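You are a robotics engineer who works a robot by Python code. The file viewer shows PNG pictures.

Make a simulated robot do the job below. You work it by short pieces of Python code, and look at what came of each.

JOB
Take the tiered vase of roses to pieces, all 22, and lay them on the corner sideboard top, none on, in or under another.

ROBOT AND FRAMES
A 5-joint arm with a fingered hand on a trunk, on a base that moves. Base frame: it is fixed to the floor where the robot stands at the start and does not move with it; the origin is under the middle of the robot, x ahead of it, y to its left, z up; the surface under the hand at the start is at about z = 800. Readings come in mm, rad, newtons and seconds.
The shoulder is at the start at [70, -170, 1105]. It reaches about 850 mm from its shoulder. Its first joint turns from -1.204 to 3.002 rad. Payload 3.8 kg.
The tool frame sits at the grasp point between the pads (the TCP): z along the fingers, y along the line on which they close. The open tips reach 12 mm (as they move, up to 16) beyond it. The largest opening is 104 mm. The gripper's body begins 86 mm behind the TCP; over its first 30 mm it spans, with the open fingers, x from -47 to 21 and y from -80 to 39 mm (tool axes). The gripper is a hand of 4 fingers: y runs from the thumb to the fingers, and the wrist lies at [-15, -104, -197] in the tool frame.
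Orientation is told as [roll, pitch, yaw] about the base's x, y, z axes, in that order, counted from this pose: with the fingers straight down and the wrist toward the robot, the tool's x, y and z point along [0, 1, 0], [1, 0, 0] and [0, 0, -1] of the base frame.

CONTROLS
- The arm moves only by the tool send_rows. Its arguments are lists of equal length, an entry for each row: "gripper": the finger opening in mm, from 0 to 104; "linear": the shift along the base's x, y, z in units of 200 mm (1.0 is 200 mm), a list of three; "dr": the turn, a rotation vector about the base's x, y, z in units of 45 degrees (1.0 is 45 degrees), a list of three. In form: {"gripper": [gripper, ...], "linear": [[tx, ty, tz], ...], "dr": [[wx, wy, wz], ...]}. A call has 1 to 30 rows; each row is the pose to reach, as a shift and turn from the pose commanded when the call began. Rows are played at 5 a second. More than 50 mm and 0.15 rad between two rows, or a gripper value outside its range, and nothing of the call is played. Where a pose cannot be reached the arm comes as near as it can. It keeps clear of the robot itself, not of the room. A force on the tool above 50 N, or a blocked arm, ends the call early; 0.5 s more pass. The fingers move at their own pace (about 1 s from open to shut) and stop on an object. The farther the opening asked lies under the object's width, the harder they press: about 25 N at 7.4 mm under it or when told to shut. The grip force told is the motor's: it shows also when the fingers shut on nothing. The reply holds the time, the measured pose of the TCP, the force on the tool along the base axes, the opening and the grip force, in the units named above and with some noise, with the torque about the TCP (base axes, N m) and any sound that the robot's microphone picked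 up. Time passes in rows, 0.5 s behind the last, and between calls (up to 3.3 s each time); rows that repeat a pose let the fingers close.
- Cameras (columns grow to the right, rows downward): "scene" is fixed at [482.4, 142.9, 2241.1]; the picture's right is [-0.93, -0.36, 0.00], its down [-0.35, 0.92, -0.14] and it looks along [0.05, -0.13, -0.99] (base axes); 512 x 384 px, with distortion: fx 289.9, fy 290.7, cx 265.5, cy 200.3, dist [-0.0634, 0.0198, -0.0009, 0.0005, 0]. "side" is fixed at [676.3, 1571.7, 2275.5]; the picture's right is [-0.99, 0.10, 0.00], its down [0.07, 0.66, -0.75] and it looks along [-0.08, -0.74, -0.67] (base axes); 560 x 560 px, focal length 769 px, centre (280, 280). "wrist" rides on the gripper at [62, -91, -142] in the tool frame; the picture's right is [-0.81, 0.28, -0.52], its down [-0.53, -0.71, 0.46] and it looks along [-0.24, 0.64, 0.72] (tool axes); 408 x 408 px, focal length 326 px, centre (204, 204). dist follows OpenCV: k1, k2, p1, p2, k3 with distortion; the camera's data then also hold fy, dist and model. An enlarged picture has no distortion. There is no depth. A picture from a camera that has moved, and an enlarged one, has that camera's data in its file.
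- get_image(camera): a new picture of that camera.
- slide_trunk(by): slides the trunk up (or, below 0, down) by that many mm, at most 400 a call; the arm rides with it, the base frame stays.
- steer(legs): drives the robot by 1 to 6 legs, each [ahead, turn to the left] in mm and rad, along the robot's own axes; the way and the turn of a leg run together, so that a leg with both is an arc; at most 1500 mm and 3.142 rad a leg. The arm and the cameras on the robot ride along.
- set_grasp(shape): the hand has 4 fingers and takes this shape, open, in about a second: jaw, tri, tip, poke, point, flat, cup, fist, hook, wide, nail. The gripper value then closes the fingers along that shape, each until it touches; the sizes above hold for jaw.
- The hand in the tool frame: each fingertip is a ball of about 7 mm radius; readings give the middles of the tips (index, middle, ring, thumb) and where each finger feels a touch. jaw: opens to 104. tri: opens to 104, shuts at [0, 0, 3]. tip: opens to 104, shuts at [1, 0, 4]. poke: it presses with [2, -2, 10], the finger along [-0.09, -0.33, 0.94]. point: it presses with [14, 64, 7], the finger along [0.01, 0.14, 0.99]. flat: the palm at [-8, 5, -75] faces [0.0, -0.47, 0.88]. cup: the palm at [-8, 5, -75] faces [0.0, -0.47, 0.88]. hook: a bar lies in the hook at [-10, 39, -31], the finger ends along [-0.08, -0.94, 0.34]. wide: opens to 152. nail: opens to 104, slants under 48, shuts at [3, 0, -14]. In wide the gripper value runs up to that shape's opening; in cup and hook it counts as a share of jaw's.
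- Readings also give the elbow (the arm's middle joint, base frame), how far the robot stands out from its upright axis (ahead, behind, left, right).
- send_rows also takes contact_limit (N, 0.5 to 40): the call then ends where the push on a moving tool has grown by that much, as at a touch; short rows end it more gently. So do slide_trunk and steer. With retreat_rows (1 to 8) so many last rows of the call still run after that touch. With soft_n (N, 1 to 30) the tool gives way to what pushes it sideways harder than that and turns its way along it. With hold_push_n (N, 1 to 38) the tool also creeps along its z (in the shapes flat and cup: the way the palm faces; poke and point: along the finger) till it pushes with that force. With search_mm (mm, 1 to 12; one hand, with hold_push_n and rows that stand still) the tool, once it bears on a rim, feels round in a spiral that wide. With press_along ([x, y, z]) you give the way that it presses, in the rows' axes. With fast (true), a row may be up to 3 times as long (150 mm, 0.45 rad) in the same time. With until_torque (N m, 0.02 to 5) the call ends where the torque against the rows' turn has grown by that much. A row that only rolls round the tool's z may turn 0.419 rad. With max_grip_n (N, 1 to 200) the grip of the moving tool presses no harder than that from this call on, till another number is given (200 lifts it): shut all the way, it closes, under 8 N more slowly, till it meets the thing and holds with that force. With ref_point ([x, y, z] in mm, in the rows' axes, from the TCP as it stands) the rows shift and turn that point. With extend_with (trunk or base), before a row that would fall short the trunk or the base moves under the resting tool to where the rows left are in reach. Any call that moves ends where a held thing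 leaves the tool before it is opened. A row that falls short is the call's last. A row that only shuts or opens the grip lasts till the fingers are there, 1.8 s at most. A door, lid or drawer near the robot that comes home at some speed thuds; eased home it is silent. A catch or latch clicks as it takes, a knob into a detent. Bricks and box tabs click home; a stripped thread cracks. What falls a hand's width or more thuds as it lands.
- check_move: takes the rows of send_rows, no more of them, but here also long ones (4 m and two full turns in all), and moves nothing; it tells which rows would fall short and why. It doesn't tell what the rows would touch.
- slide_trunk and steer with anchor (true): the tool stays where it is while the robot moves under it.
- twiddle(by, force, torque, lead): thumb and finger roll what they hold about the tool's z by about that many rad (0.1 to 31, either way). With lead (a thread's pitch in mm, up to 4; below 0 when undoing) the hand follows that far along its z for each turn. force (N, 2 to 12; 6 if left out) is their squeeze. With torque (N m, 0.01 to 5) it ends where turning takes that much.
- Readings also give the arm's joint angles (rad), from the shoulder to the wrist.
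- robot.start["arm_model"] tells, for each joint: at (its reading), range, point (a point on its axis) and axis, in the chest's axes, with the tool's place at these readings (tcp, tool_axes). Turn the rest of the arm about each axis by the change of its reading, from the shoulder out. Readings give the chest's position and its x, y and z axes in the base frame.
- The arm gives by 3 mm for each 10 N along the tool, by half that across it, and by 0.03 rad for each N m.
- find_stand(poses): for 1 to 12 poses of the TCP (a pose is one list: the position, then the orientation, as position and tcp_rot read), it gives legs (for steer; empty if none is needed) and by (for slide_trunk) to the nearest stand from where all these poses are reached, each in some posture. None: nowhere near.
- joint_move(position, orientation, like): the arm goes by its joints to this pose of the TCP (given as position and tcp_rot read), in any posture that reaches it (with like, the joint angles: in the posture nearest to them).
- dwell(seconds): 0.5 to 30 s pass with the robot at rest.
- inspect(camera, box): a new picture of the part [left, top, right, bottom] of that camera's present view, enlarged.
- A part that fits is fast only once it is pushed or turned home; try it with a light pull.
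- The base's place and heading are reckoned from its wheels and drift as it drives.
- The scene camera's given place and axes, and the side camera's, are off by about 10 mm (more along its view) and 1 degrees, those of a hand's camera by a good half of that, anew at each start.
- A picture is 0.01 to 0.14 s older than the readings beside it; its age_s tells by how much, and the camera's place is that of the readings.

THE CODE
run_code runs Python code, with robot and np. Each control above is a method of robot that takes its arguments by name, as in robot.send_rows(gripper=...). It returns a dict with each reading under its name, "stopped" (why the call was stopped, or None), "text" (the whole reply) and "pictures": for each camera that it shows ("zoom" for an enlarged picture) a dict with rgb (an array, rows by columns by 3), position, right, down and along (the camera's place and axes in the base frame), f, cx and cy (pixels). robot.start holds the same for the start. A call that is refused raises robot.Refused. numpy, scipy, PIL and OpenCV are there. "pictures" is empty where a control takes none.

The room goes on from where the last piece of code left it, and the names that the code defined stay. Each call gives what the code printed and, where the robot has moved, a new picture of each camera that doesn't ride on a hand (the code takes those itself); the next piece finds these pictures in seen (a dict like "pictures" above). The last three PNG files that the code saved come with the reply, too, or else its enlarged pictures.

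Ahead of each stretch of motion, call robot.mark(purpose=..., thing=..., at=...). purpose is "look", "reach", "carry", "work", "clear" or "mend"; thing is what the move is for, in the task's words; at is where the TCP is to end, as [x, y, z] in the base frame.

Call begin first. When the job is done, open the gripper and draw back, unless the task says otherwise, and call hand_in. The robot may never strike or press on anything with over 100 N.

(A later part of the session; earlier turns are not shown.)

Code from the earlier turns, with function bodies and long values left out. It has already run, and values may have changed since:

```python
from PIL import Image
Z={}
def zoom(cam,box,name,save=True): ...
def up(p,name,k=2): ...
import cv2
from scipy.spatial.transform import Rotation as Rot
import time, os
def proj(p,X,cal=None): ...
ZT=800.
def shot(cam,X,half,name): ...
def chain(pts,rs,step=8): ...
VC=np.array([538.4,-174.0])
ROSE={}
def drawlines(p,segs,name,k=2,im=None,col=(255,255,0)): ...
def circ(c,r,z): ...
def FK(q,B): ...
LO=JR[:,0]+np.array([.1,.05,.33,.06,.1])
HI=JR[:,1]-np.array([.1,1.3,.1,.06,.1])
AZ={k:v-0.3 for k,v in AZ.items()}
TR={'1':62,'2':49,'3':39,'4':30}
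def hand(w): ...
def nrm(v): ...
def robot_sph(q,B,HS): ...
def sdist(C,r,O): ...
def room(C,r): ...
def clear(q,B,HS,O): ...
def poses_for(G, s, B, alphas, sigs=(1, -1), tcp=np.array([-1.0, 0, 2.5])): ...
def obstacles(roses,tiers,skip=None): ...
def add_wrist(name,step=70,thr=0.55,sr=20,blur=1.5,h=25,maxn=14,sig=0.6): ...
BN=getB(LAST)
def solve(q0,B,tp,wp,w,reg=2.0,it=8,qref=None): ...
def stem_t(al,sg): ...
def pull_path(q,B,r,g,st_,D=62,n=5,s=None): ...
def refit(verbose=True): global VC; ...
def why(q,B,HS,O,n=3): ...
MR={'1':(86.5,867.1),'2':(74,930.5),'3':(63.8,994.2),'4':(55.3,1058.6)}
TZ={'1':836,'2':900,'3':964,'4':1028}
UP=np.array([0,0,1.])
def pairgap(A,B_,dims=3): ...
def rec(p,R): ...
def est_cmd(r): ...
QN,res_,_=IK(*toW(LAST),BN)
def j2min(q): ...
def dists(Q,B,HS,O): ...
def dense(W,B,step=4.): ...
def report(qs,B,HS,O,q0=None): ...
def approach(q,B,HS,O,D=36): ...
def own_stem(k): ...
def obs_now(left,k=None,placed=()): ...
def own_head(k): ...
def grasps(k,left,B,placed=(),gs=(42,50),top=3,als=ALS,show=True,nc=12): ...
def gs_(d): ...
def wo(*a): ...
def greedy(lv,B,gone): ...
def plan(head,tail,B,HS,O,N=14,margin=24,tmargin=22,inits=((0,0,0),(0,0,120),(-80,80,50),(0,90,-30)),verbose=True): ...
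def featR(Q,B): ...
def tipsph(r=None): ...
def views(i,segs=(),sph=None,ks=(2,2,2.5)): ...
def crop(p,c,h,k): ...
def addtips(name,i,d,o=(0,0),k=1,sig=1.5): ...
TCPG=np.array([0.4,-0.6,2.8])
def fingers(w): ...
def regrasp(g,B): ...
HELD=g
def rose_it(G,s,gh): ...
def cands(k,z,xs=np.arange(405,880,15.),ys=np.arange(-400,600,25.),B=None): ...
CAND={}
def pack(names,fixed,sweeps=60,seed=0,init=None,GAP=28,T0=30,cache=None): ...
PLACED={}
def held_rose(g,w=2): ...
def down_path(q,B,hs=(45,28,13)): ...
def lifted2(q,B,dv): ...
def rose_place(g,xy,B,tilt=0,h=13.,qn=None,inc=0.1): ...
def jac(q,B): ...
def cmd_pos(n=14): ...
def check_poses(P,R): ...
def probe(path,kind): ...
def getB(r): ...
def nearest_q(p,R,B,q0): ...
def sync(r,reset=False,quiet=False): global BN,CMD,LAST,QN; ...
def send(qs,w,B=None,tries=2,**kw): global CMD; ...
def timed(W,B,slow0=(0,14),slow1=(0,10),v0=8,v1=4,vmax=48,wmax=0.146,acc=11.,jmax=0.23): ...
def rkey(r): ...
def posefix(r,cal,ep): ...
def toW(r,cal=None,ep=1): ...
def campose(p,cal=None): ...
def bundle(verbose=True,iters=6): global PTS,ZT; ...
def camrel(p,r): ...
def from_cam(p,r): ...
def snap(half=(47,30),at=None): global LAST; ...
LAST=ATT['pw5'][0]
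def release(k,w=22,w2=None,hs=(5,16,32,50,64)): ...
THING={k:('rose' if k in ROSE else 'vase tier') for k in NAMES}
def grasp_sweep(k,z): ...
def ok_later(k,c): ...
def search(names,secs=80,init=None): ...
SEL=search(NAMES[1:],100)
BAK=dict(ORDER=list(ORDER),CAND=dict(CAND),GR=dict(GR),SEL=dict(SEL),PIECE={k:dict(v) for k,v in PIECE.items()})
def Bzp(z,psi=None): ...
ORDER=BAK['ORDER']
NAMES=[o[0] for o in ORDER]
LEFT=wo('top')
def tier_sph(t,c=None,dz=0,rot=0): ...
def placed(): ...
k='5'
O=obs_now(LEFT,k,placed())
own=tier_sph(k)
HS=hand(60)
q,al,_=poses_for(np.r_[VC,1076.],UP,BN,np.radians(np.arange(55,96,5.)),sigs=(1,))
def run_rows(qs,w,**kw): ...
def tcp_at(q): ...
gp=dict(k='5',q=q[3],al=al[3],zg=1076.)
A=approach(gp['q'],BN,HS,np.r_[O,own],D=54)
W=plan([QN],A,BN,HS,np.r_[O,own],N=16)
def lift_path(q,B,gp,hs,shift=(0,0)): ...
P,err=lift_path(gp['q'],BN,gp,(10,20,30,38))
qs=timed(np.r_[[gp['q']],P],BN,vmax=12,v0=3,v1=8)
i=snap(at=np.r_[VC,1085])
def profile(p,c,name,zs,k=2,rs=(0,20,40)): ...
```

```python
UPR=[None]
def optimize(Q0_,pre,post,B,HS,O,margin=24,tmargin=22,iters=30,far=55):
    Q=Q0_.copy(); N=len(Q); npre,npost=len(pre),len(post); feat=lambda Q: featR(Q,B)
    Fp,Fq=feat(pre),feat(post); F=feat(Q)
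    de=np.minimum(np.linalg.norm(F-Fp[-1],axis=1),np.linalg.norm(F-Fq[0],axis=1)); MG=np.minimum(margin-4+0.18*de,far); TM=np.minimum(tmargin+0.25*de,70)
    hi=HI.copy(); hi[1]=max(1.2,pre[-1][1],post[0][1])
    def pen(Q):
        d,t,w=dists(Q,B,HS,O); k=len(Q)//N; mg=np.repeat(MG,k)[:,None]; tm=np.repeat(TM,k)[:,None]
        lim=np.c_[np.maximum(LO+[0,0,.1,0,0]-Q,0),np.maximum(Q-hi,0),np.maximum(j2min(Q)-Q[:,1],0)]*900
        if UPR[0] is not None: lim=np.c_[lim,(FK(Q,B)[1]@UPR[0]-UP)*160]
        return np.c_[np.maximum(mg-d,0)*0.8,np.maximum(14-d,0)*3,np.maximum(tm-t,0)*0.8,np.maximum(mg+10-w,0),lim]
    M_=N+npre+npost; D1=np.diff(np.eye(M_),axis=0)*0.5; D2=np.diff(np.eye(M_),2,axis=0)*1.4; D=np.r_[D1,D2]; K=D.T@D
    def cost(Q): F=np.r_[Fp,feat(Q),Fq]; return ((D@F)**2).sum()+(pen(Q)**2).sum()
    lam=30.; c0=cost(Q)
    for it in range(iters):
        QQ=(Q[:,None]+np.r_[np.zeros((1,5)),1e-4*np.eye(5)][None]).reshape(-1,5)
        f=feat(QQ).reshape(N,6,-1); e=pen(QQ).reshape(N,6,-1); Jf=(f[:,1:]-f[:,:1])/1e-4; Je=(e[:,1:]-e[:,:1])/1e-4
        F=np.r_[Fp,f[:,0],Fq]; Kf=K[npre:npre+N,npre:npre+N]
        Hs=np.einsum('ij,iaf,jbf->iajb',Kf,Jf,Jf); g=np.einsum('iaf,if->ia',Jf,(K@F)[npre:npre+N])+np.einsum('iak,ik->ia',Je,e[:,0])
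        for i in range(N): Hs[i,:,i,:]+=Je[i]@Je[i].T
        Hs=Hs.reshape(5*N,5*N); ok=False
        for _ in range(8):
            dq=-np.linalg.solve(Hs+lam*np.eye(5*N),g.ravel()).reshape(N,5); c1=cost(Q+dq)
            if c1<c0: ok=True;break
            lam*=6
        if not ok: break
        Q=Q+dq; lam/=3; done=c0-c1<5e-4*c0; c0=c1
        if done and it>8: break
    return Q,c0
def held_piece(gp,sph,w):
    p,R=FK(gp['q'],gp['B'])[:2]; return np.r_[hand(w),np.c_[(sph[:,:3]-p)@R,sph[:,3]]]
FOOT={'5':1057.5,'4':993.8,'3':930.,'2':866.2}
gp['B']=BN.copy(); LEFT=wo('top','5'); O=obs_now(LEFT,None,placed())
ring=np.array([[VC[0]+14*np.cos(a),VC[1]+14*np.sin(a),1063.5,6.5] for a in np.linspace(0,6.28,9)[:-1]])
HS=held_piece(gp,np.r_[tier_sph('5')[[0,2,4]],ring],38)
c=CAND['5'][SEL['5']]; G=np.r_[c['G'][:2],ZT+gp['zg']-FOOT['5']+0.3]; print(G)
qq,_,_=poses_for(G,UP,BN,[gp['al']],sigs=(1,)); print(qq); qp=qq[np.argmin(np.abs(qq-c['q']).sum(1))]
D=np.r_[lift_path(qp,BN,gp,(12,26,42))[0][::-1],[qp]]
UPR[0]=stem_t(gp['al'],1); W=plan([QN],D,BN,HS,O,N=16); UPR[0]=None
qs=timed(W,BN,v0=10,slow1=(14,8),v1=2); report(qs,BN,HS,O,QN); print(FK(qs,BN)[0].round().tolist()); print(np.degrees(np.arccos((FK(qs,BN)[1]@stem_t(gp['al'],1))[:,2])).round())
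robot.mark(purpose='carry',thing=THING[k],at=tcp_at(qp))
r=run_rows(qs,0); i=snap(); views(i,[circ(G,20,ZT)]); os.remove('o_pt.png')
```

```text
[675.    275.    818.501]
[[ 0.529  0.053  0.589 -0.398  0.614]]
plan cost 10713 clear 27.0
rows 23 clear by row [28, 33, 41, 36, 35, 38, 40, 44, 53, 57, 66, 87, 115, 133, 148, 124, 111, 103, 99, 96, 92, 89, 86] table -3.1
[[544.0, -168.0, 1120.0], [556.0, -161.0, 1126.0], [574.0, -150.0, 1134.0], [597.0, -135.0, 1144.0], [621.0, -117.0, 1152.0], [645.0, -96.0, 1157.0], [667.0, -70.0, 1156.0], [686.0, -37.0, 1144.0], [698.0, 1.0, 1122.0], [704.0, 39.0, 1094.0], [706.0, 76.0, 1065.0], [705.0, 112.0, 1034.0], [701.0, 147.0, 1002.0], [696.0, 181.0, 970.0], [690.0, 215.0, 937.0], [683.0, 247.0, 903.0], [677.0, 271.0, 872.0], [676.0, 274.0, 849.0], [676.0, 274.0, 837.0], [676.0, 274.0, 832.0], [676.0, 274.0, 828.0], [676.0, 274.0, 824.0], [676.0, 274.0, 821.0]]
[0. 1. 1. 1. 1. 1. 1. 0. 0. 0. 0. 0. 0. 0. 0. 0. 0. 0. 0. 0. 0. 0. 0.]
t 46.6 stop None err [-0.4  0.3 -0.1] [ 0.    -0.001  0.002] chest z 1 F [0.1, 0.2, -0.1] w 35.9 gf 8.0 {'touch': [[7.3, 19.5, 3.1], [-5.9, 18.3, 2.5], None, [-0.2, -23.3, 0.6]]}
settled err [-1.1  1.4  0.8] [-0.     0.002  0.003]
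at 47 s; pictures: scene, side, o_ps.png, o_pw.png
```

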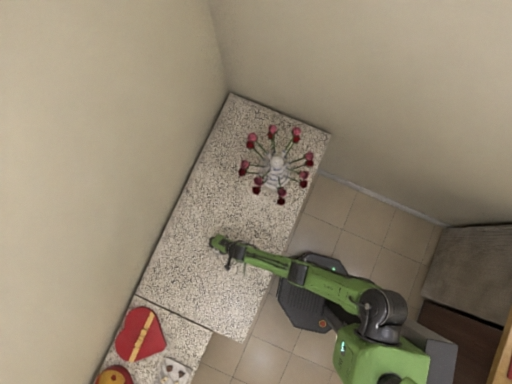

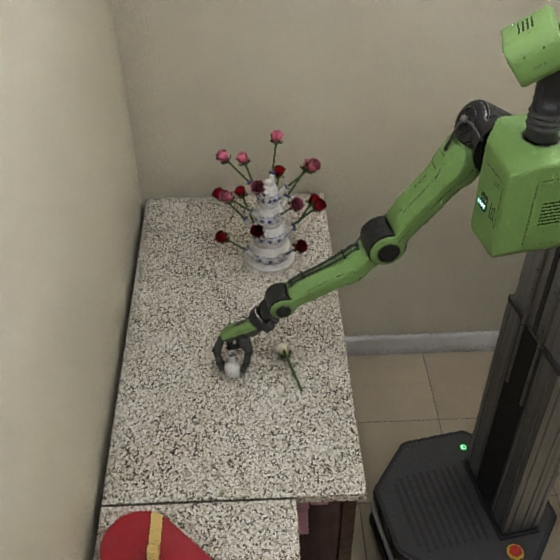

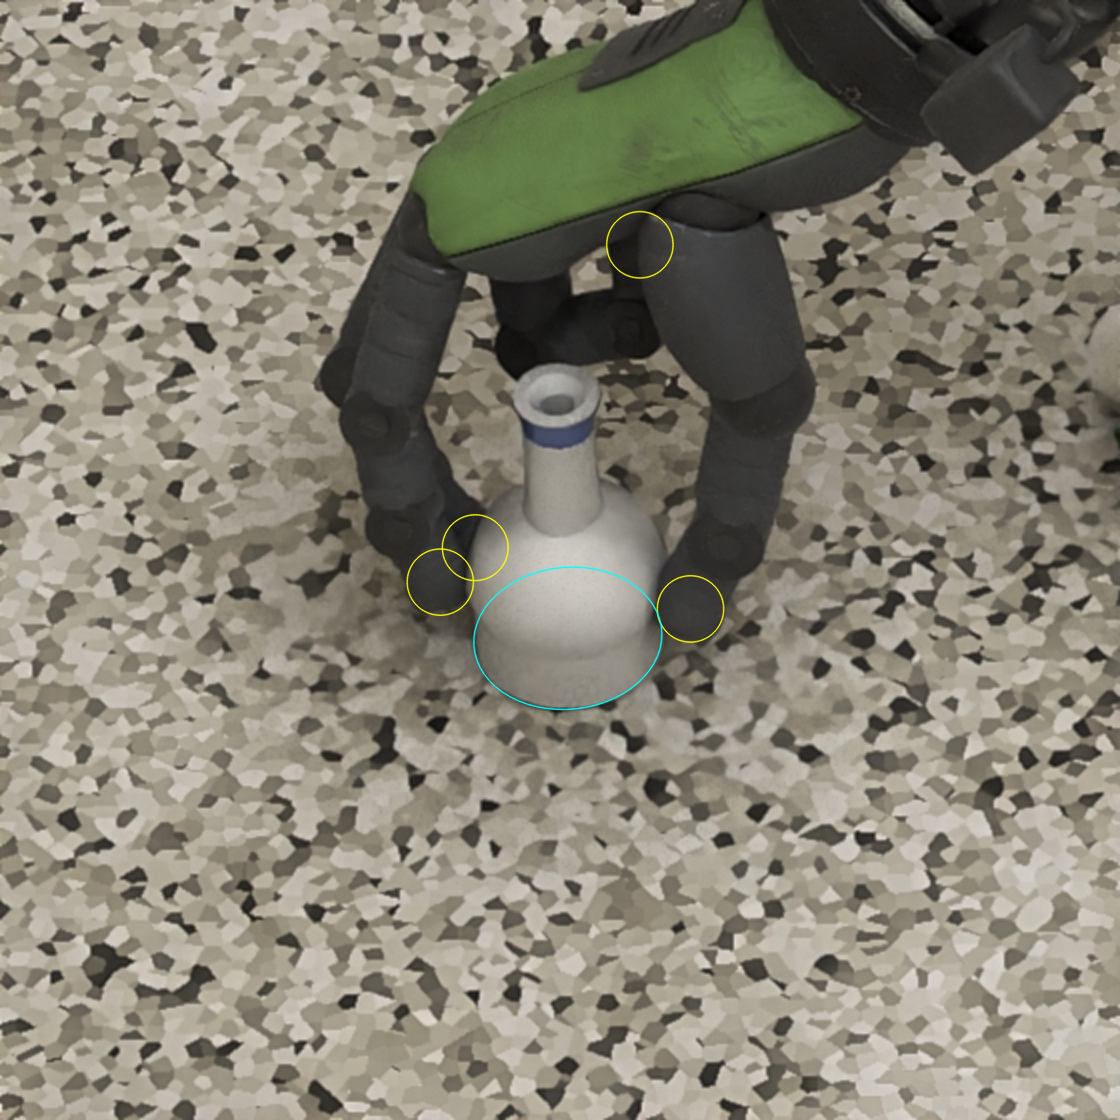

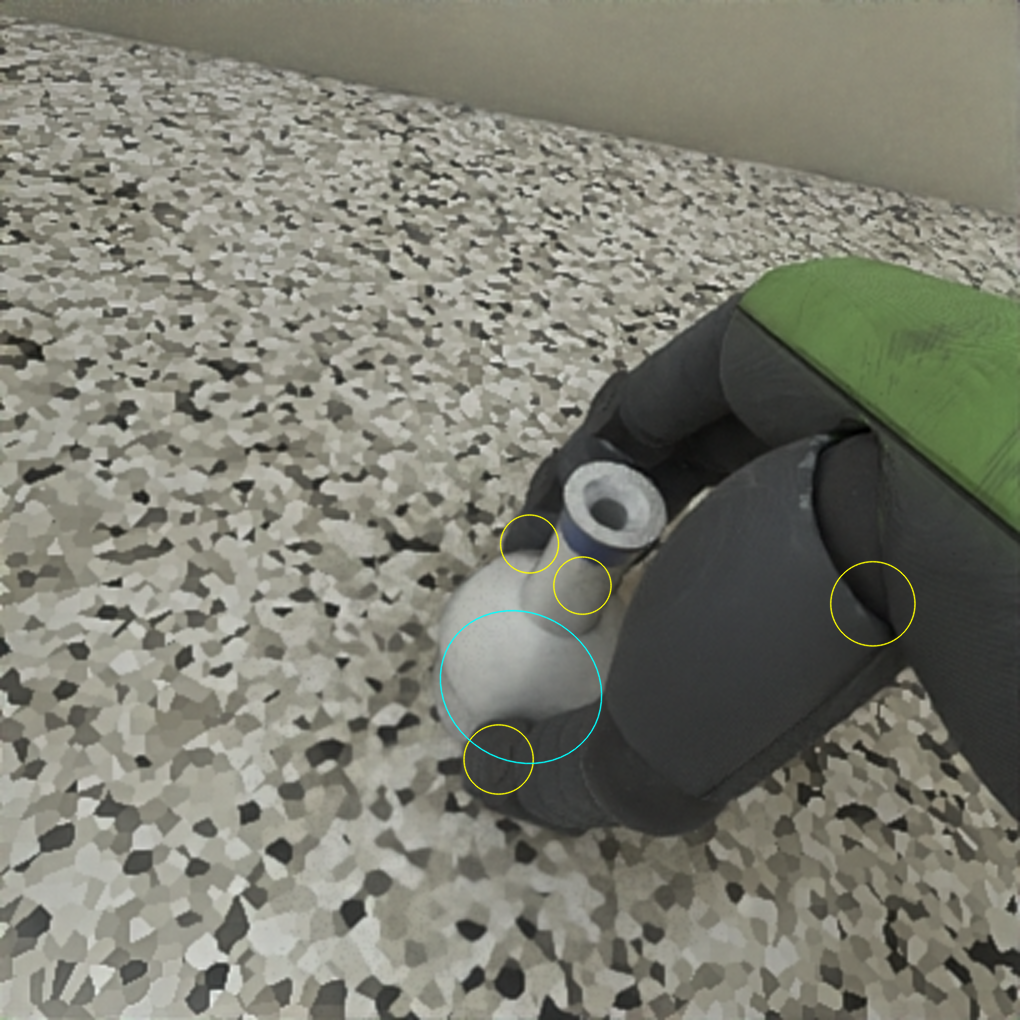

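```python
PLACED['5']=tier_sph('5',G[:2],ZT-FOOT['5'])
def release(k,w=22,hs=(5,16,32,50,66),path=None):
    qs=np.r_[[QN],[lifted2(QN,BN,np.array([0,0,h])) for h in hs] if path is None else path]
    robot.mark(purpose='clear',thing=THING[k],at=tcp_at(qs[-1]))
    return send(qs,w)
hs=(6,20,38,56,70); P=np.array([lifted2(QN,BN,np.array([0,0,h])) for h in hs]); print(clear(P,BN,hand(58),PLACED['5']))
r=release('5',58,hs)
for n in('pw7','pw9'): add_wrist(n,h=18,sr=10,blur=1.3,maxn=10,thr=0.7)
bundle(); refit(); sync(LAST,quiet=True)
def vase_view(name='a'):
    shot('side',[*VC,980],78,'vv'); segs=[[ROSE[k]['p'],ROSE[k]['p']+ROSE[k]['s']*105] for k in LEFT if k in ROSE]; drawlines(Z['vv'],segs,name,2)
vase_view()
def plan_pick(k,g=None,w=28,**kw):
    g=grasps(k,LEFT,BN,placed(),top=3,**kw)[0] if g is None else regrasp(g,BN)
    O=np.r_[obs_now(LEFT,k,placed()),own_head(k),own_stem(k)]; HS=hand(w)
    A=approach(g['q'],BN,HS,O,D=36)
    W=plan([QN],A,BN,HS,O,N=16); qs=timed(W,BN,v0=16,slow1=(22,13),v1=4); report(qs,BN,HS,O,QN)
    g['B']=BN.copy(); return g,qs
g,qs=plan_pick('4b'); print(FK(qs,BN)[0].round().tolist())
```

```text
[ 7.538 12.236 17.864 19.905 25.126]
t 49.2 stop None err [-1.5  0.2 -1.5] [0.    0.001 0.001] chest z 1 F [0.0, 0.3, 0.8] w 57.5 gf 0.1 {}
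pw7 3 shift [-0.868 -0.617]
pw9 10 shift [ 0.835 -1.313]
rms 0.3 ZT 799.6 {'scene': [-16.5, 5.3, 14.6, 3.1, 4.0, 0.2], 'side': [-2.9, -5.1, 7.5, 1.4, 2.2, -4.2], 'wrist': [-8.3, -6.8, -4.7, -4.6, 2.8, -3.3], 'dr': [-0.1, 0.1, 4.6, -8.5, -2.0, 0.2]}
{26.8: [-0.3, -0.1, -0.0, -0.3, -0.6, -0.7], 27.8: [-0.0, -0.2, -0.0, 0.6, -0.0, -0.0], 32.2: [0.5, -0.4, -0.2, -0.2, 0.1, 1.5], 33.9: [0.3, 0.9, -0.5, -0.2, 0.8, -0.7], 40.5: [-0.2, 0.4, 0.2, -0.4, -0.1, 0.1], 46.6: [-0.3, -0.4, -0.4, 0.4, -0.8, 0.2]}
[ 537.908 -171.751   -0.069   42.699   -0.755   -0.591   -0.47    -0.341] 0.4031121904209126 {'1a': 0.8, '1c': 0.3, '1e': 1.0, '1g': 0.1, '2b': 0.2, '2d': 0.5, '2f': 1.3, '2h': 0.1, '3a': 0.4, '3c': 0.2, '3e': 0.4, '3g': 0.1, '4b': 0.2, '4d': 0.3, '4f': 0.8, '4h': 0.1}
1429 4b sc-9 al0- g50 own11 c27/34/22 err1.2 sw0.07 q[ 0.34  0.9   1.24 -1.42  0.02]
1429 4b sc-9 al0- g42 own15 c25/31/22 err1.6 sw0.06 q[ 0.31  0.9   1.26 -1.41  0.04]
1429 4b sc-4 al10- g42 own8 c25/32/19 err0.8 sw0.06 q[ 0.6   0.84  0.94 -1.5  -0.03]
approach 15.0 [14. 21. 26.]
plan cost 9491 clear 12.9
rows 19 clear by row [14, 26, 54, 94, 133, 116, 103, 95, 74, 57, 46, 43, 35, 26, 26, 27, 19, 12, 11] table 81.0
[[679.0, 258.0, 903.0], [684.0, 234.0, 921.0], [690.0, 202.0, 946.0], [695.0, 166.0, 974.0], [699.0, 130.0, 1002.0], [702.0, 95.0, 1030.0], [702.0, 58.0, 1059.0], [700.0, 22.0, 1086.0], [694.0, -15.0, 1113.0], [683.0, -52.0, 1137.0], [663.0, -89.0, 1155.0], [632.0, -122.0, 1162.0], [598.0, -152.0, 1157.0], [568.0, -183.0, 1143.0], [547.0, -209.0, 1127.0], [533.0, -228.0, 1114.0], [524.0, -241.0, 1106.0], [518.0, -250.0, 1101.0], [513.0, -256.0, 1097.0]]
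at 49 s; pictures: scene, side, a.png
```

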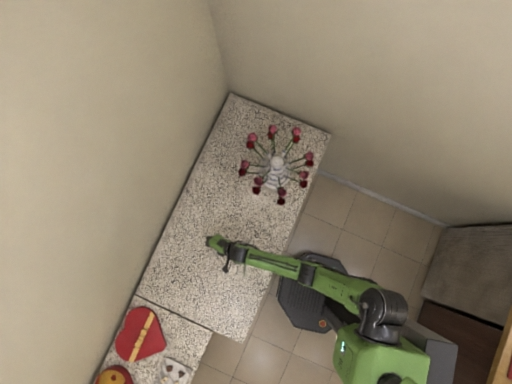

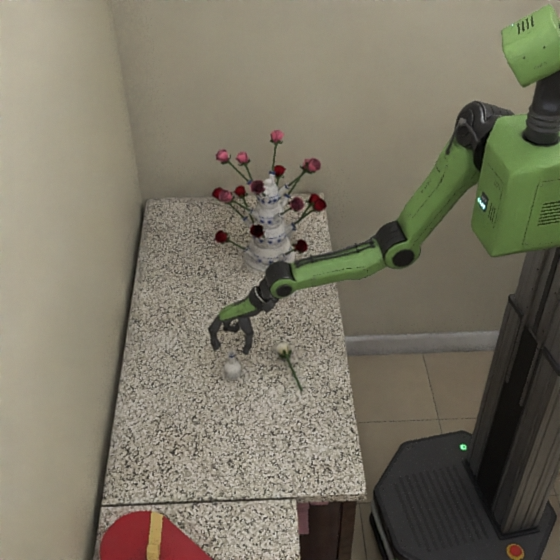

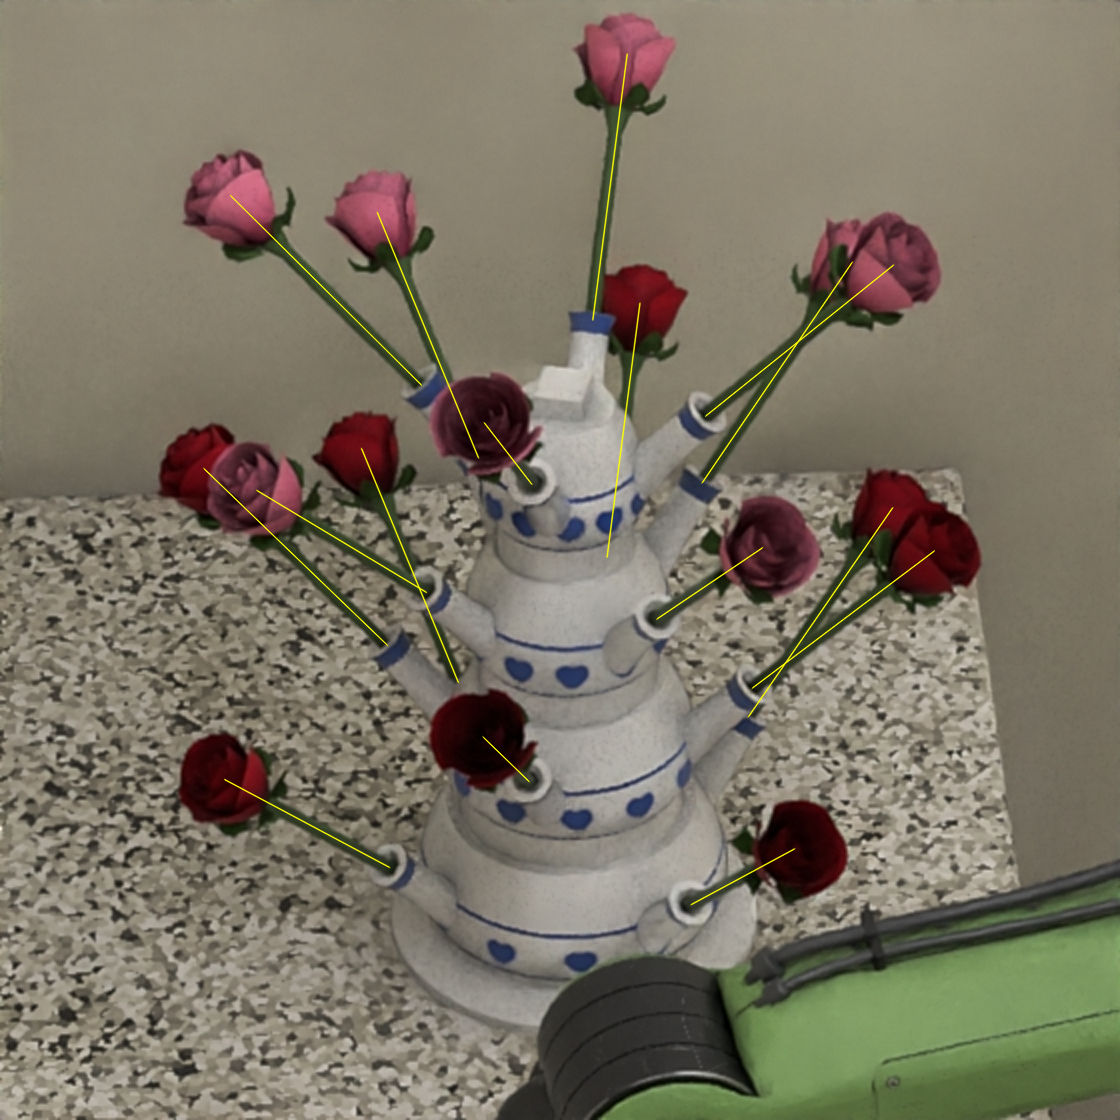

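```python
_ts=tier_sph
def tier_sph(t,c=None,dz=0,rot=0):
    o=_ts(t,c,dz,rot)
    if t=='5': return o
    c=VC if c is None else c
    return np.r_[o,[[*c,FOOT[str(int(t)+1)]+4+dz,16 if t=='4' else 19]]]
def do_pick(g,qs,w=28,look=True):
    global HELD
    k=g['k']; w0=max(LAST['gripper_width'],1); ws=np.full(len(qs),float(w))
    if w0>w+6: ws[:3]=round(w0); ws[3:6]=np.linspace(w0,w,4)[1:]
    robot.mark(purpose='reach',thing=THING[k],at=tcp_at(qs[-1]))
    r=run_rows(np.r_[qs,qs[-1:]],np.r_[ws,0],max_grip_n=8); HELD=g
    if look:
        i=snap(); r_=ROSE[k]; views(i,[[r_['p'],r_['p']+r_['s']*105]],ks=(1.5,1.5,2)); os.remove('o_pt.png')
    return r
g,qs=plan_pick('4b',g)
r=do_pick(g,qs)
```

```text
approach 15.0 [14. 21. 26.]
plan cost 9491 clear 12.9
rows 19 clear by row [14, 26, 54, 94, 133, 116, 103, 95, 73, 57, 46, 43, 35, 26, 26, 27, 19, 12, 11] table 81.0
t 55.3 stop None err [ 0.4 -0.6 -0.2] [ 0.    -0.    -0.002] chest z 1 F [0.0, 0.0, 0.4] w 3.0 gf 7.9 {'touch': [[8.6, 1.2, 1.2], [-8.7, 0.6, 0.9], None, [0.2, -3.6, 0.7]]}
settled err [-0.3 -1.  -0.5] [ 0.001  0.001 -0.002]
at 55 s; pictures: scene, side, o_ps.png, o_pw.png
```

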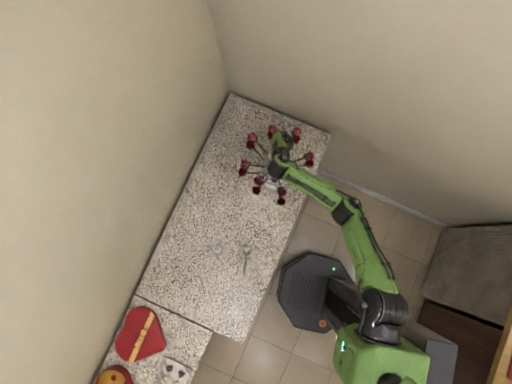

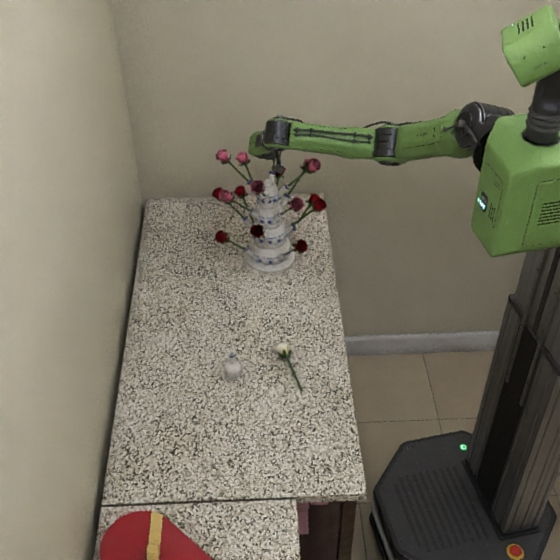

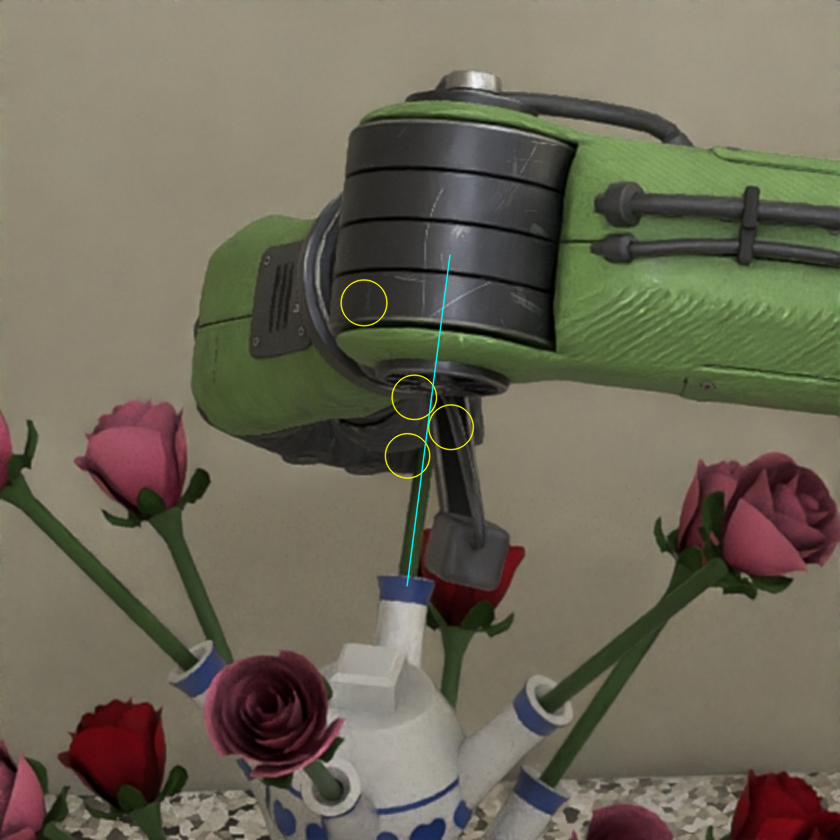

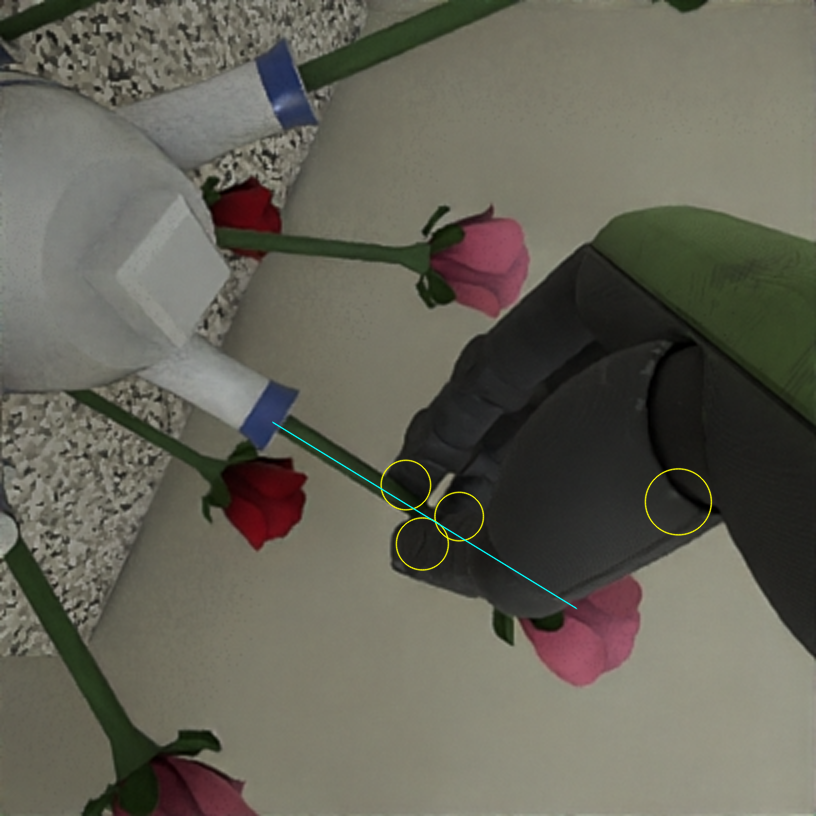

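```python
PULL=45
def plan_carry(g,xy=None,tilt=None,h=14.5,verbose=True):
    k=g['k']; st_=stem_t(g['al'],g['sg']); left=[j for j in LEFT if j!=k]; O=obs_now(left,None,placed()); HS=held_rose(g)
    c=CAND[k][SEL[k]]; xy=c['G'][:2] if xy is None else xy; tilt=c['T'] if tilt is None else tilt
    tz=[t_ for t_ in LAST.get('touch',[]) if t_]; dz=np.clip(np.mean([t_[2]+t_[0]*np.tan(g['al'])*g['sg'] for t_ in tz])-TCPG[2],-3,3)*np.cos(g['al']) if tz else 0
    qp,a=rose_place(g,xy,BN,tilt,h=h+dz,qn=c['q']); low=room(*robot_sph(qp[None],BN,hand(22)))[0].min()
    if low<2: qp,a=rose_place(g,xy,BN,tilt,h=h+dz+2-low,qn=c['q'])
    P,err=pull_path(g['q'],BN,ROSE[k],g['g'],st_,D=PULL,n=4)
    W=plan(np.r_[[g['q']],P],down_path(qp,BN),BN,HS,O,N=16)
    qs=timed(W,BN,v0=6,slow0=(30,17),slow1=(14,10),v1=3); report(qs,BN,HS,O,g['q'])
    p,R=FK(qp,BN)[:2]; it=rose_it(p+R@TCPG,R@st_,ROSE[k]['L']-g['g'])
    print('pull err',round(err,1),'dz',round(dz,1),'low',round(low,1),'at',xy,'az',round(np.degrees(a)),'gap',round(min(pairgap(it,f_,2) for f_ in placed())),'open hand',clear(qp[None],BN,hand(22),O+0*O)[0].round(1),sdist(*robot_sph(qp[None],BN,hand(22)),O).min().round(1),'J2max',qs[:,1].max().round(2))
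    return qs,it
def do_carry(g,qs,it):
    global LEFT
    k=g['k']; robot.mark(purpose='carry',thing=THING[k],at=tcp_at(qs[-1]))
    r=run_rows(qs,0); LEFT=[j for j in LEFT if j!=k]; PLACED[k]=it; return r
qs,it=plan_carry(g); print(FK(qs,BN)[0].round().tolist())
r=do_carry(g,qs,it)
i=snap(half=(55,32)); views(i,[[it[0,:3],it[-1,:3]]],ks=(1.5,1.5,2)); os.remove('o_pt.png')
```

```text
plan cost 13817 clear 9.7
rows 23 clear by row [-13, -12, -3, 12, 32, 40, 40, 43, 45, 50, 45, 45, 58, 75, 78, 89, 66, 59, 43, 30, 27, 25, 24] table -2.9
pull err 1.2 dz -1.9 low 3.8 at [600. 250.] az 280 gap 33 open hand 3.8 19.8 J2max 0.94
[[511.0, -263.0, 1105.0], [508.0, -273.0, 1118.0], [505.0, -284.0, 1133.0], [524.0, -266.0, 1150.0], [549.0, -236.0, 1163.0], [578.0, -201.0, 1174.0], [605.0, -164.0, 1179.0], [631.0, -126.0, 1176.0], [653.0, -87.0, 1165.0], [668.0, -47.0, 1147.0], [675.0, -8.0, 1122.0], [675.0, 29.0, 1094.0], [670.0, 65.0, 1065.0], [663.0, 98.0, 1034.0], [653.0, 131.0, 1003.0], [641.0, 163.0, 971.0], [629.0, 194.0, 939.0], [615.0, 222.0, 905.0], [605.0, 244.0, 875.0], [601.0, 251.0, 848.0], [601.0, 250.0, 831.0], [601.0, 250.0, 821.0], [601.0, 250.0, 815.0]]
t 60.3 stop None err [-0.5  0.3 -0.2] [-0.001 -0.002  0.002] chest z 1 F [0.4, 0.6, -0.3] w 2.3 gf 8.0 {'touch': [[8.9, 0.5, 0.6], [-9.0, -0.8, 2.1], None, [-0.4, -5.6, 1.3]]}
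settled err [-0.   0.1 -0. ] [-0.004 -0.002  0.003]
at 60 s; pictures: scene, side, o_ps.png, o_pw.png
```

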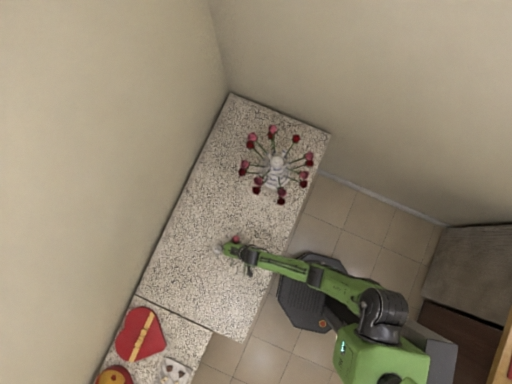

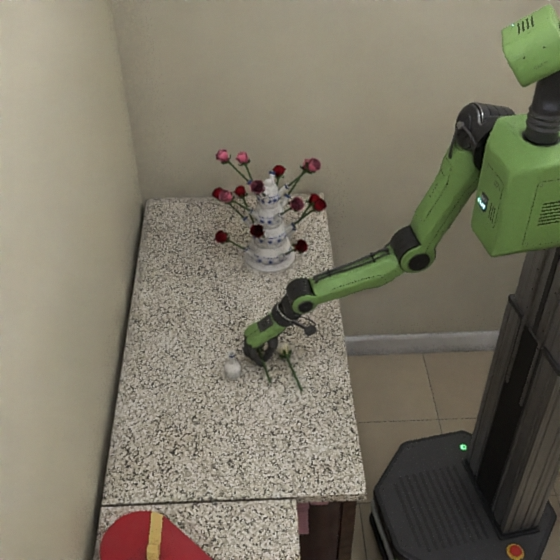

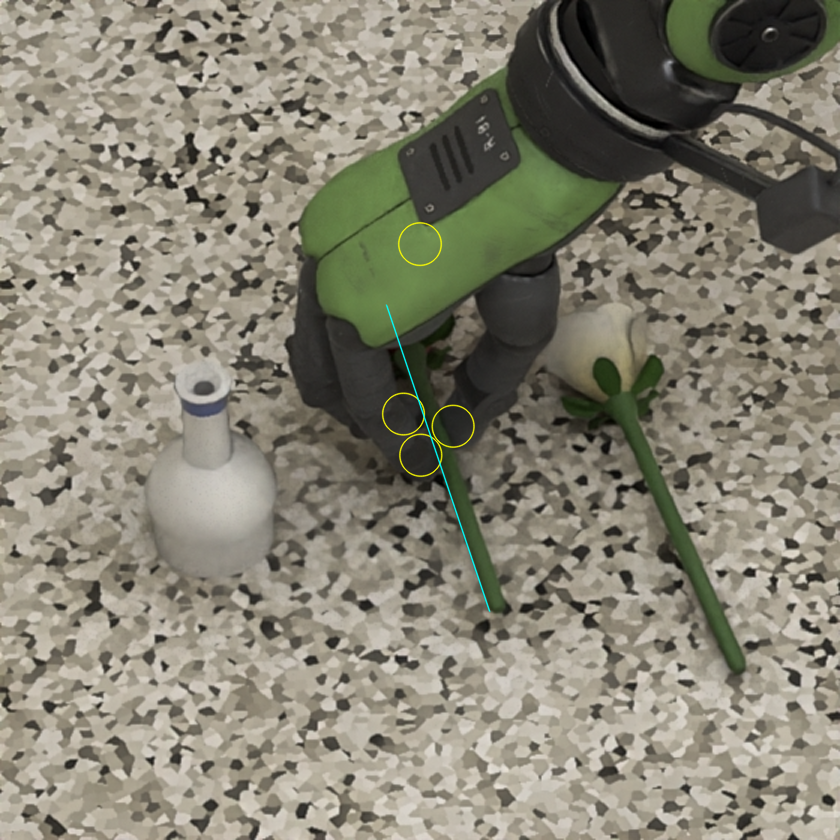

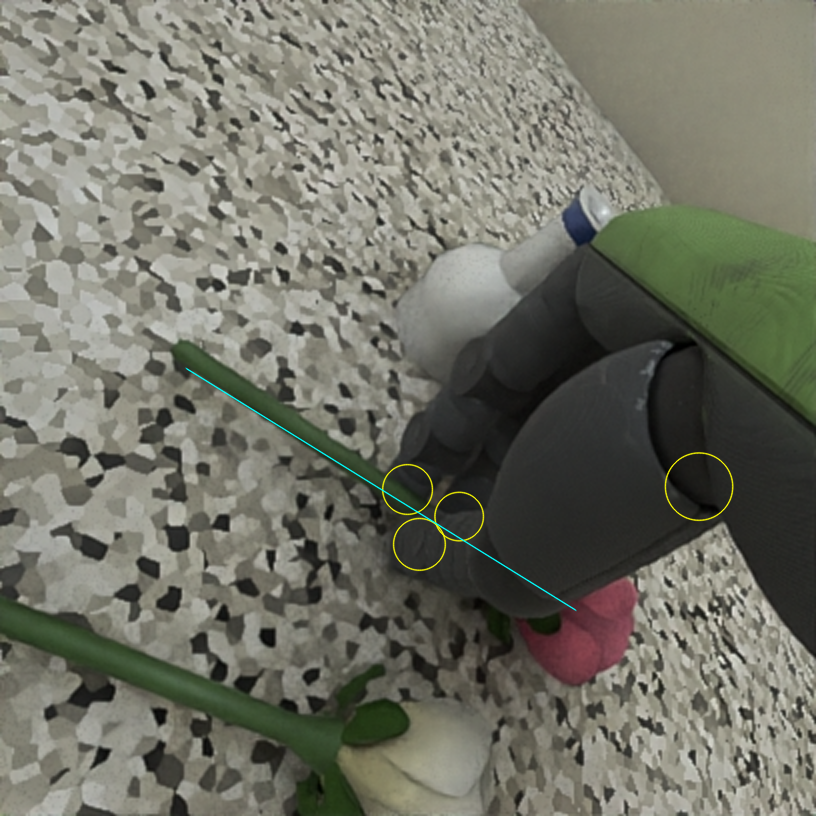

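```python
r=release('4b')
_opt=optimize
def optimize(Q0_,pre,post,B,HS,O,margin=24,tmargin=22,iters=30,far=55):
    # stretch the fixed end steps so the free path leaves and arrives along them
    F=featR(np.r_[pre[-1:],Q0_,post[:1]],B); sp=np.linalg.norm(np.diff(F,axis=0),axis=1).mean()*0.6
    def ext(a,b):
        d=np.linalg.norm(np.diff(featR(np.array([a,b]),B),axis=0)); return b+(a-b)*max(1,min(sp/d,3))
    if len(pre)>1: pre=np.array([ext(pre[0],pre[1]),pre[1]])
    if len(post)>1: post=np.array([post[0],ext(post[1],post[0])])
    return _opt(Q0_,pre,post,B,HS,O,margin,tmargin,iters,far)
def timed(W,B,slow0=(0,14),slow1=(0,10),v0=8,v1=4,vmax=48,wmax=0.146,acc=11.,jmax=0.23,alat=16.):
    Dn,_=dense(W,B,2.); p,R=FK(Dn,B)[:2]; dv=np.diff(p,axis=0); dp=np.linalg.norm(dv,axis=1); da=Rot.from_matrix(R[1:]@R[:-1].transpose(0,2,1)).magnitude(); dj=np.abs(np.diff(Dn,axis=0)).max(1)
    ds=np.maximum(np.maximum(dp,da*vmax/wmax),dj*vmax/jmax); s=np.r_[0,np.cumsum(ds)]; sp=np.r_[0,np.cumsum(dp)]
    v=np.minimum(float(vmax),np.interp(Dn[:,1],[1.12,1.28],[48,28]))
    pa=lambda x:np.stack([np.interp(x,s,p[:,i]) for i in range(3)],1); hh=12.
    kap=np.linalg.norm(pa(s+hh)-2*p+pa(s-hh),axis=1)/hh**2; kap[(s<hh)|(s>s[-1]-hh)]=0
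    v=np.minimum(v,np.maximum(np.sqrt(alat/(kap+1e-6)),14))
    if slow0[0]>0: v[sp<=slow0[0]]=np.minimum(v[sp<=slow0[0]],slow0[1])
    if slow1[0]>0: v[sp[-1]-sp<=slow1[0]]=slow1[1]
    v[0]=v0; v[-1]=v1
    for i in range(1,len(v)): v[i]=min(v[i],np.sqrt(v[i-1]**2+2*acc*ds[i-1]))
    for i in range(len(v)-2,-1,-1): v[i]=min(v[i],np.sqrt(v[i+1]**2+2*acc*ds[i]))
    T=np.r_[0,np.cumsum(ds*2/(v[1:]+v[:-1]))]; n=int(np.ceil(T[-1])); tt=np.linspace(0,T[-1],n+1)[1:]
    return np.stack([np.interp(tt,T,Dn[:,i]) for i in range(5)],1)
g,qs=plan_pick('4h'); print(FK(qs,BN)[0].round().tolist())
if len(qs)<30: r=do_pick(g,qs)
```

```text
t 62.7 stop None err [-0.8 -1.5  0.1] [-0.001 -0.007  0.005] chest z 1 F [-0.1, 0.9, 0.3] w 23.2 gf 0.0 {}
1429 4h sc-4 al0+ g50 own11 c27/37/21 err1.0 sw0.10 q[ 0.19  0.88  1.38 -1.16  2.27]
1429 4h sc-3 al5+ g42 own18 c26/34/26 err1.2 sw0.09 q[ 0.24  0.86  1.37 -1.25  2.18]
1429 4h sc-3 al5+ g50 own12 c30/38/20 err1.0 sw0.10 q[ 0.27  0.85  1.35 -1.25  2.16]
approach -15.0 [14. 21. 29.]
plan cost 12333 clear 29.5
rows 21 clear by row [42, 57, 74, 103, 114, 93, 77, 65, 57, 52, 48, 46, 46, 38, 35, 34, 34, 29, 18, 12, 11] table 73.3
[[596.0, 238.0, 895.0], [587.0, 220.0, 915.0], [576.0, 195.0, 943.0], [562.0, 168.0, 974.0], [548.0, 142.0, 1005.0], [535.0, 116.0, 1035.0], [522.0, 91.0, 1063.0], [511.0, 67.0, 1089.0], [502.0, 44.0, 1112.0], [495.0, 21.0, 1131.0], [491.0, -3.0, 1146.0], [492.0, -29.0, 1158.0], [499.0, -58.0, 1164.0], [512.0, -90.0, 1164.0], [530.0, -122.0, 1156.0], [551.0, -154.0, 1142.0], [572.0, -178.0, 1126.0], [590.0, -192.0, 1113.0], [604.0, -195.0, 1106.0], [614.0, -198.0, 1101.0], [621.0, -199.0, 1097.0]]
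t 69.4 stop None err [-1.5 -0.4 -0.3] [ 0.     0.004 -0.002] chest z 1 F [0.4, -0.1, -0.1] w 1.9 gf 8.1 {'touch': [[7.9, 2.0, 4.5], [-7.9, 1.9, 2.7], None, [0.4, -4.3, 2.9]]}
settled err [0.8 0.3 1.2] [ 0.002  0.004 -0.   ]
at 69 s; pictures: scene, side, o_ps.png, o_pw.png
```

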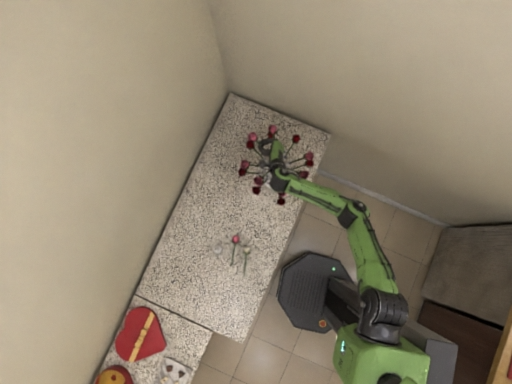

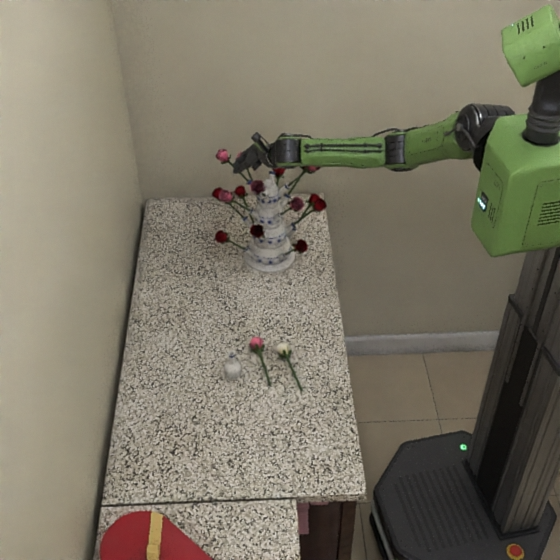

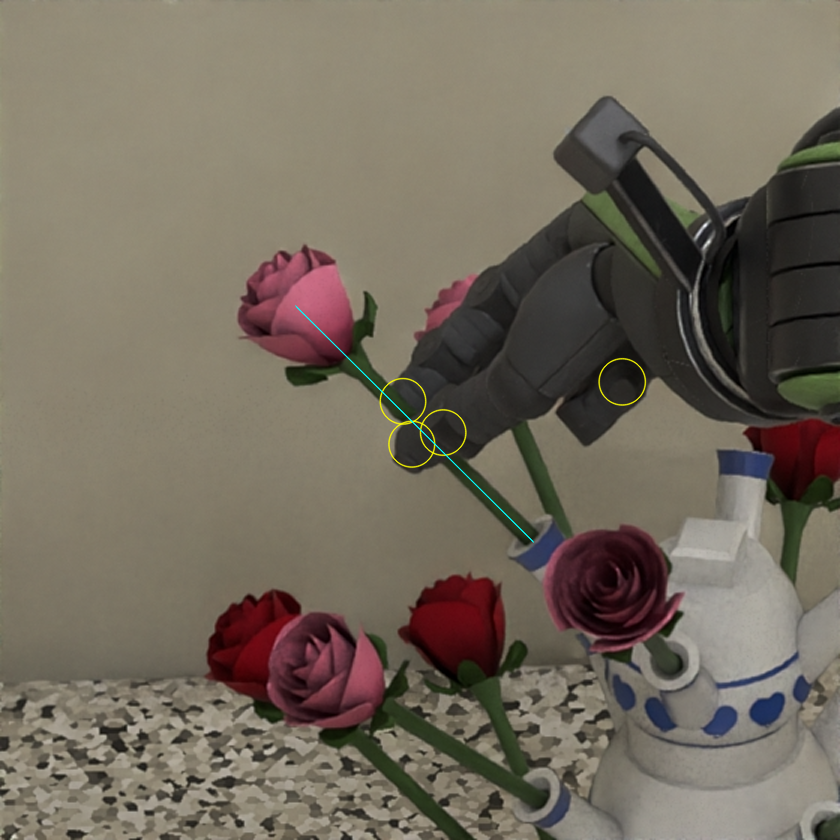

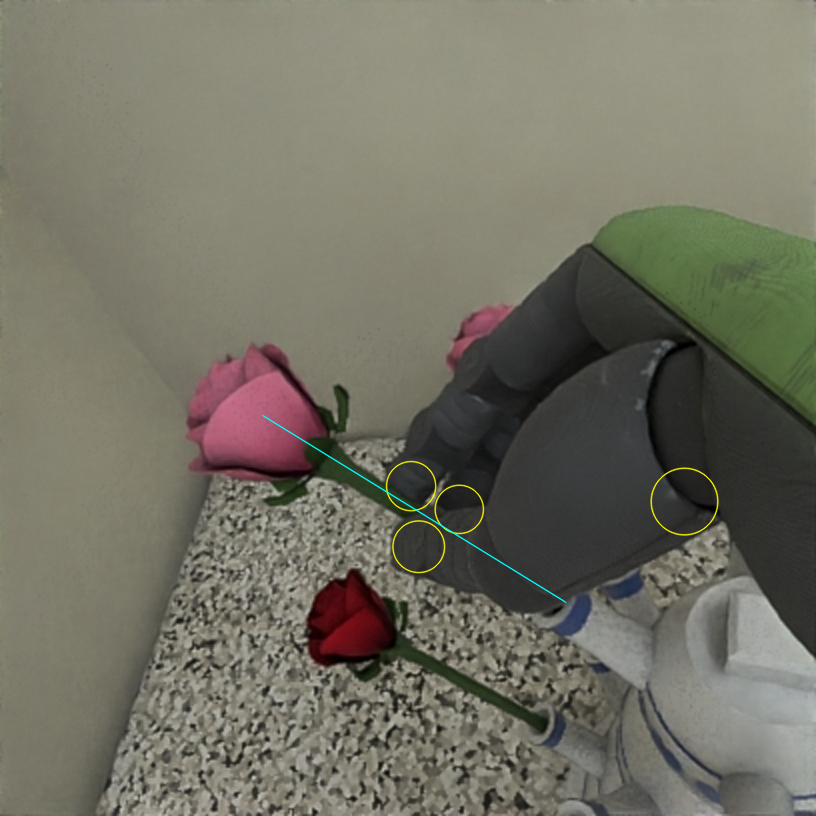

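```python
def table_view(name='tv',cam='side'):
    if cam=='side': p=zoom('side',[105,225,385,505],'tv',False)
    else: p=zoom('scene',[110,130,380,335],'tv',False)
    drawlines(p,[[it[0,:3],it[-1,:3]] for k,it in PLACED.items() if k in ROSE],name,2)
def good_grip():
    t_=LAST.get('touch') or [None]*4
    return t_[3] is not None and (t_[0] is not None or t_[1] is not None) and LAST['gripper_width']<7
def finish(g,**kw):
    assert good_grip(),'grip'
    qs,it=plan_carry(g,**kw); r=do_carry(g,qs,it)
    assert not r['stopped'] and good_grip() and abs(r['force'][2])<6
    return release(g['k'])
finish(g); table_view()
G=grasps('4d',LEFT,BN,placed(),gs=(40,46,52),top=8,als=np.radians(np.arange(-50,51,2.5)),nc=30)
G2=grasps('4f',LEFT,BN,placed(),gs=(40,46,52),top=2,als=np.radians(np.arange(-50,51,2.5)))
G3=grasps('4d',[j for j in LEFT if j!='4f'],BN,placed(),gs=(40,46,52),top=3,als=np.radians(np.arange(-50,51,2.5)),nc=30)
```

```text
plan cost 16589 clear 9.7
rows 24 clear by row [-13, -12, -2, 17, 39, 44, 41, 42, 44, 48, 64, 75, 95, 114, 137, 117, 104, 87, 68, 56, 42, 30, 24, 21] table -0.4
pull err 0.9 dz 0.6 low 6.2 at [540. 375.] az 101 gap 26 open hand 6.2 13.2 J2max 0.88
t 74.6 stop None err [0.5 1.3 0.6] [-0.002 -0.004  0.   ] chest z 1 F [0.1, 0.0, 0.4] w 1.6 gf 7.3 {'touch': [[9.1, 0.6, 3.9], [-9.8, 3.2, 3.4], None, [-1.4, -3.7, 2.4]]}
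t 77.3 stop None err [ 0.  -0.4  1.2] [-0.    -0.007 -0.002] chest z 1 F [0.3, 0.0, 0.4] w 20.1 gf 0.1 {}
1429 4d sc12 al42+ g40 own13 c25/35/17 err2.7 sw0.14 q[-0.34  1.15  0.76  1.27  1.47]
1429 4d sc14 al40+ g40 own14 c19/30/14 err2.4 sw0.12 q[-0.29  1.11  0.71  1.31  1.52]
1429 4d sc15 al38+ g46 own11 c19/31/13 err2.2 sw0.11 q[-0.26  1.1   0.67  1.35  1.56]
1429 4d sc15 al40+ g46 own11 c26/36/14 err2.4 sw0.13 q[-0.32  1.14  0.73  1.31  1.51]
1429 4d sc17 al35+ g52 own8 c20/32/11 err2.0 sw0.10 q[-0.24  1.08  0.64  1.4   1.6 ]
1429 4d sc18 al35+ g46 own12 c12/27/9 err2.0 sw0.10 q[-0.21  1.06  0.61  1.4   1.61]
1429 4d sc19 al38+ g40 own15 c12/26/12 err2.2 sw0.11 q[-0.23  1.07  0.65  1.35  1.57]
1429 4d sc19 al38+ g52 own8 c26/36/11 err2.2 sw0.12 q[-0.29  1.12  0.7   1.36  1.55]
1429 4f sc10 al38+ g46 own11 c31/45/17 err1.5 sw0.12 q[-0.34  1.19  1.86 -0.91  1.75]
1429 4f sc12 al45+ g40 own13 c26/40/16 err1.4 sw0.12 q[-0.22  1.06  1.86 -1.07  1.51]
1429 4d sc12 al42+ g40 own13 c25/35/17 err2.7 sw0.14 q[-0.34  1.15  0.76  1.27  1.47]
1429 4d sc14 al40+ g40 own14 c19/30/14 err2.4 sw0.12 q[-0.29  1.11  0.71  1.31  1.52]
1429 4d sc15 al38+ g46 own11 c19/31/13 err2.2 sw0.11 q[-0.26  1.1   0.67  1.35  1.56]
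at 77 s; pictures: scene, side, tv.png
```

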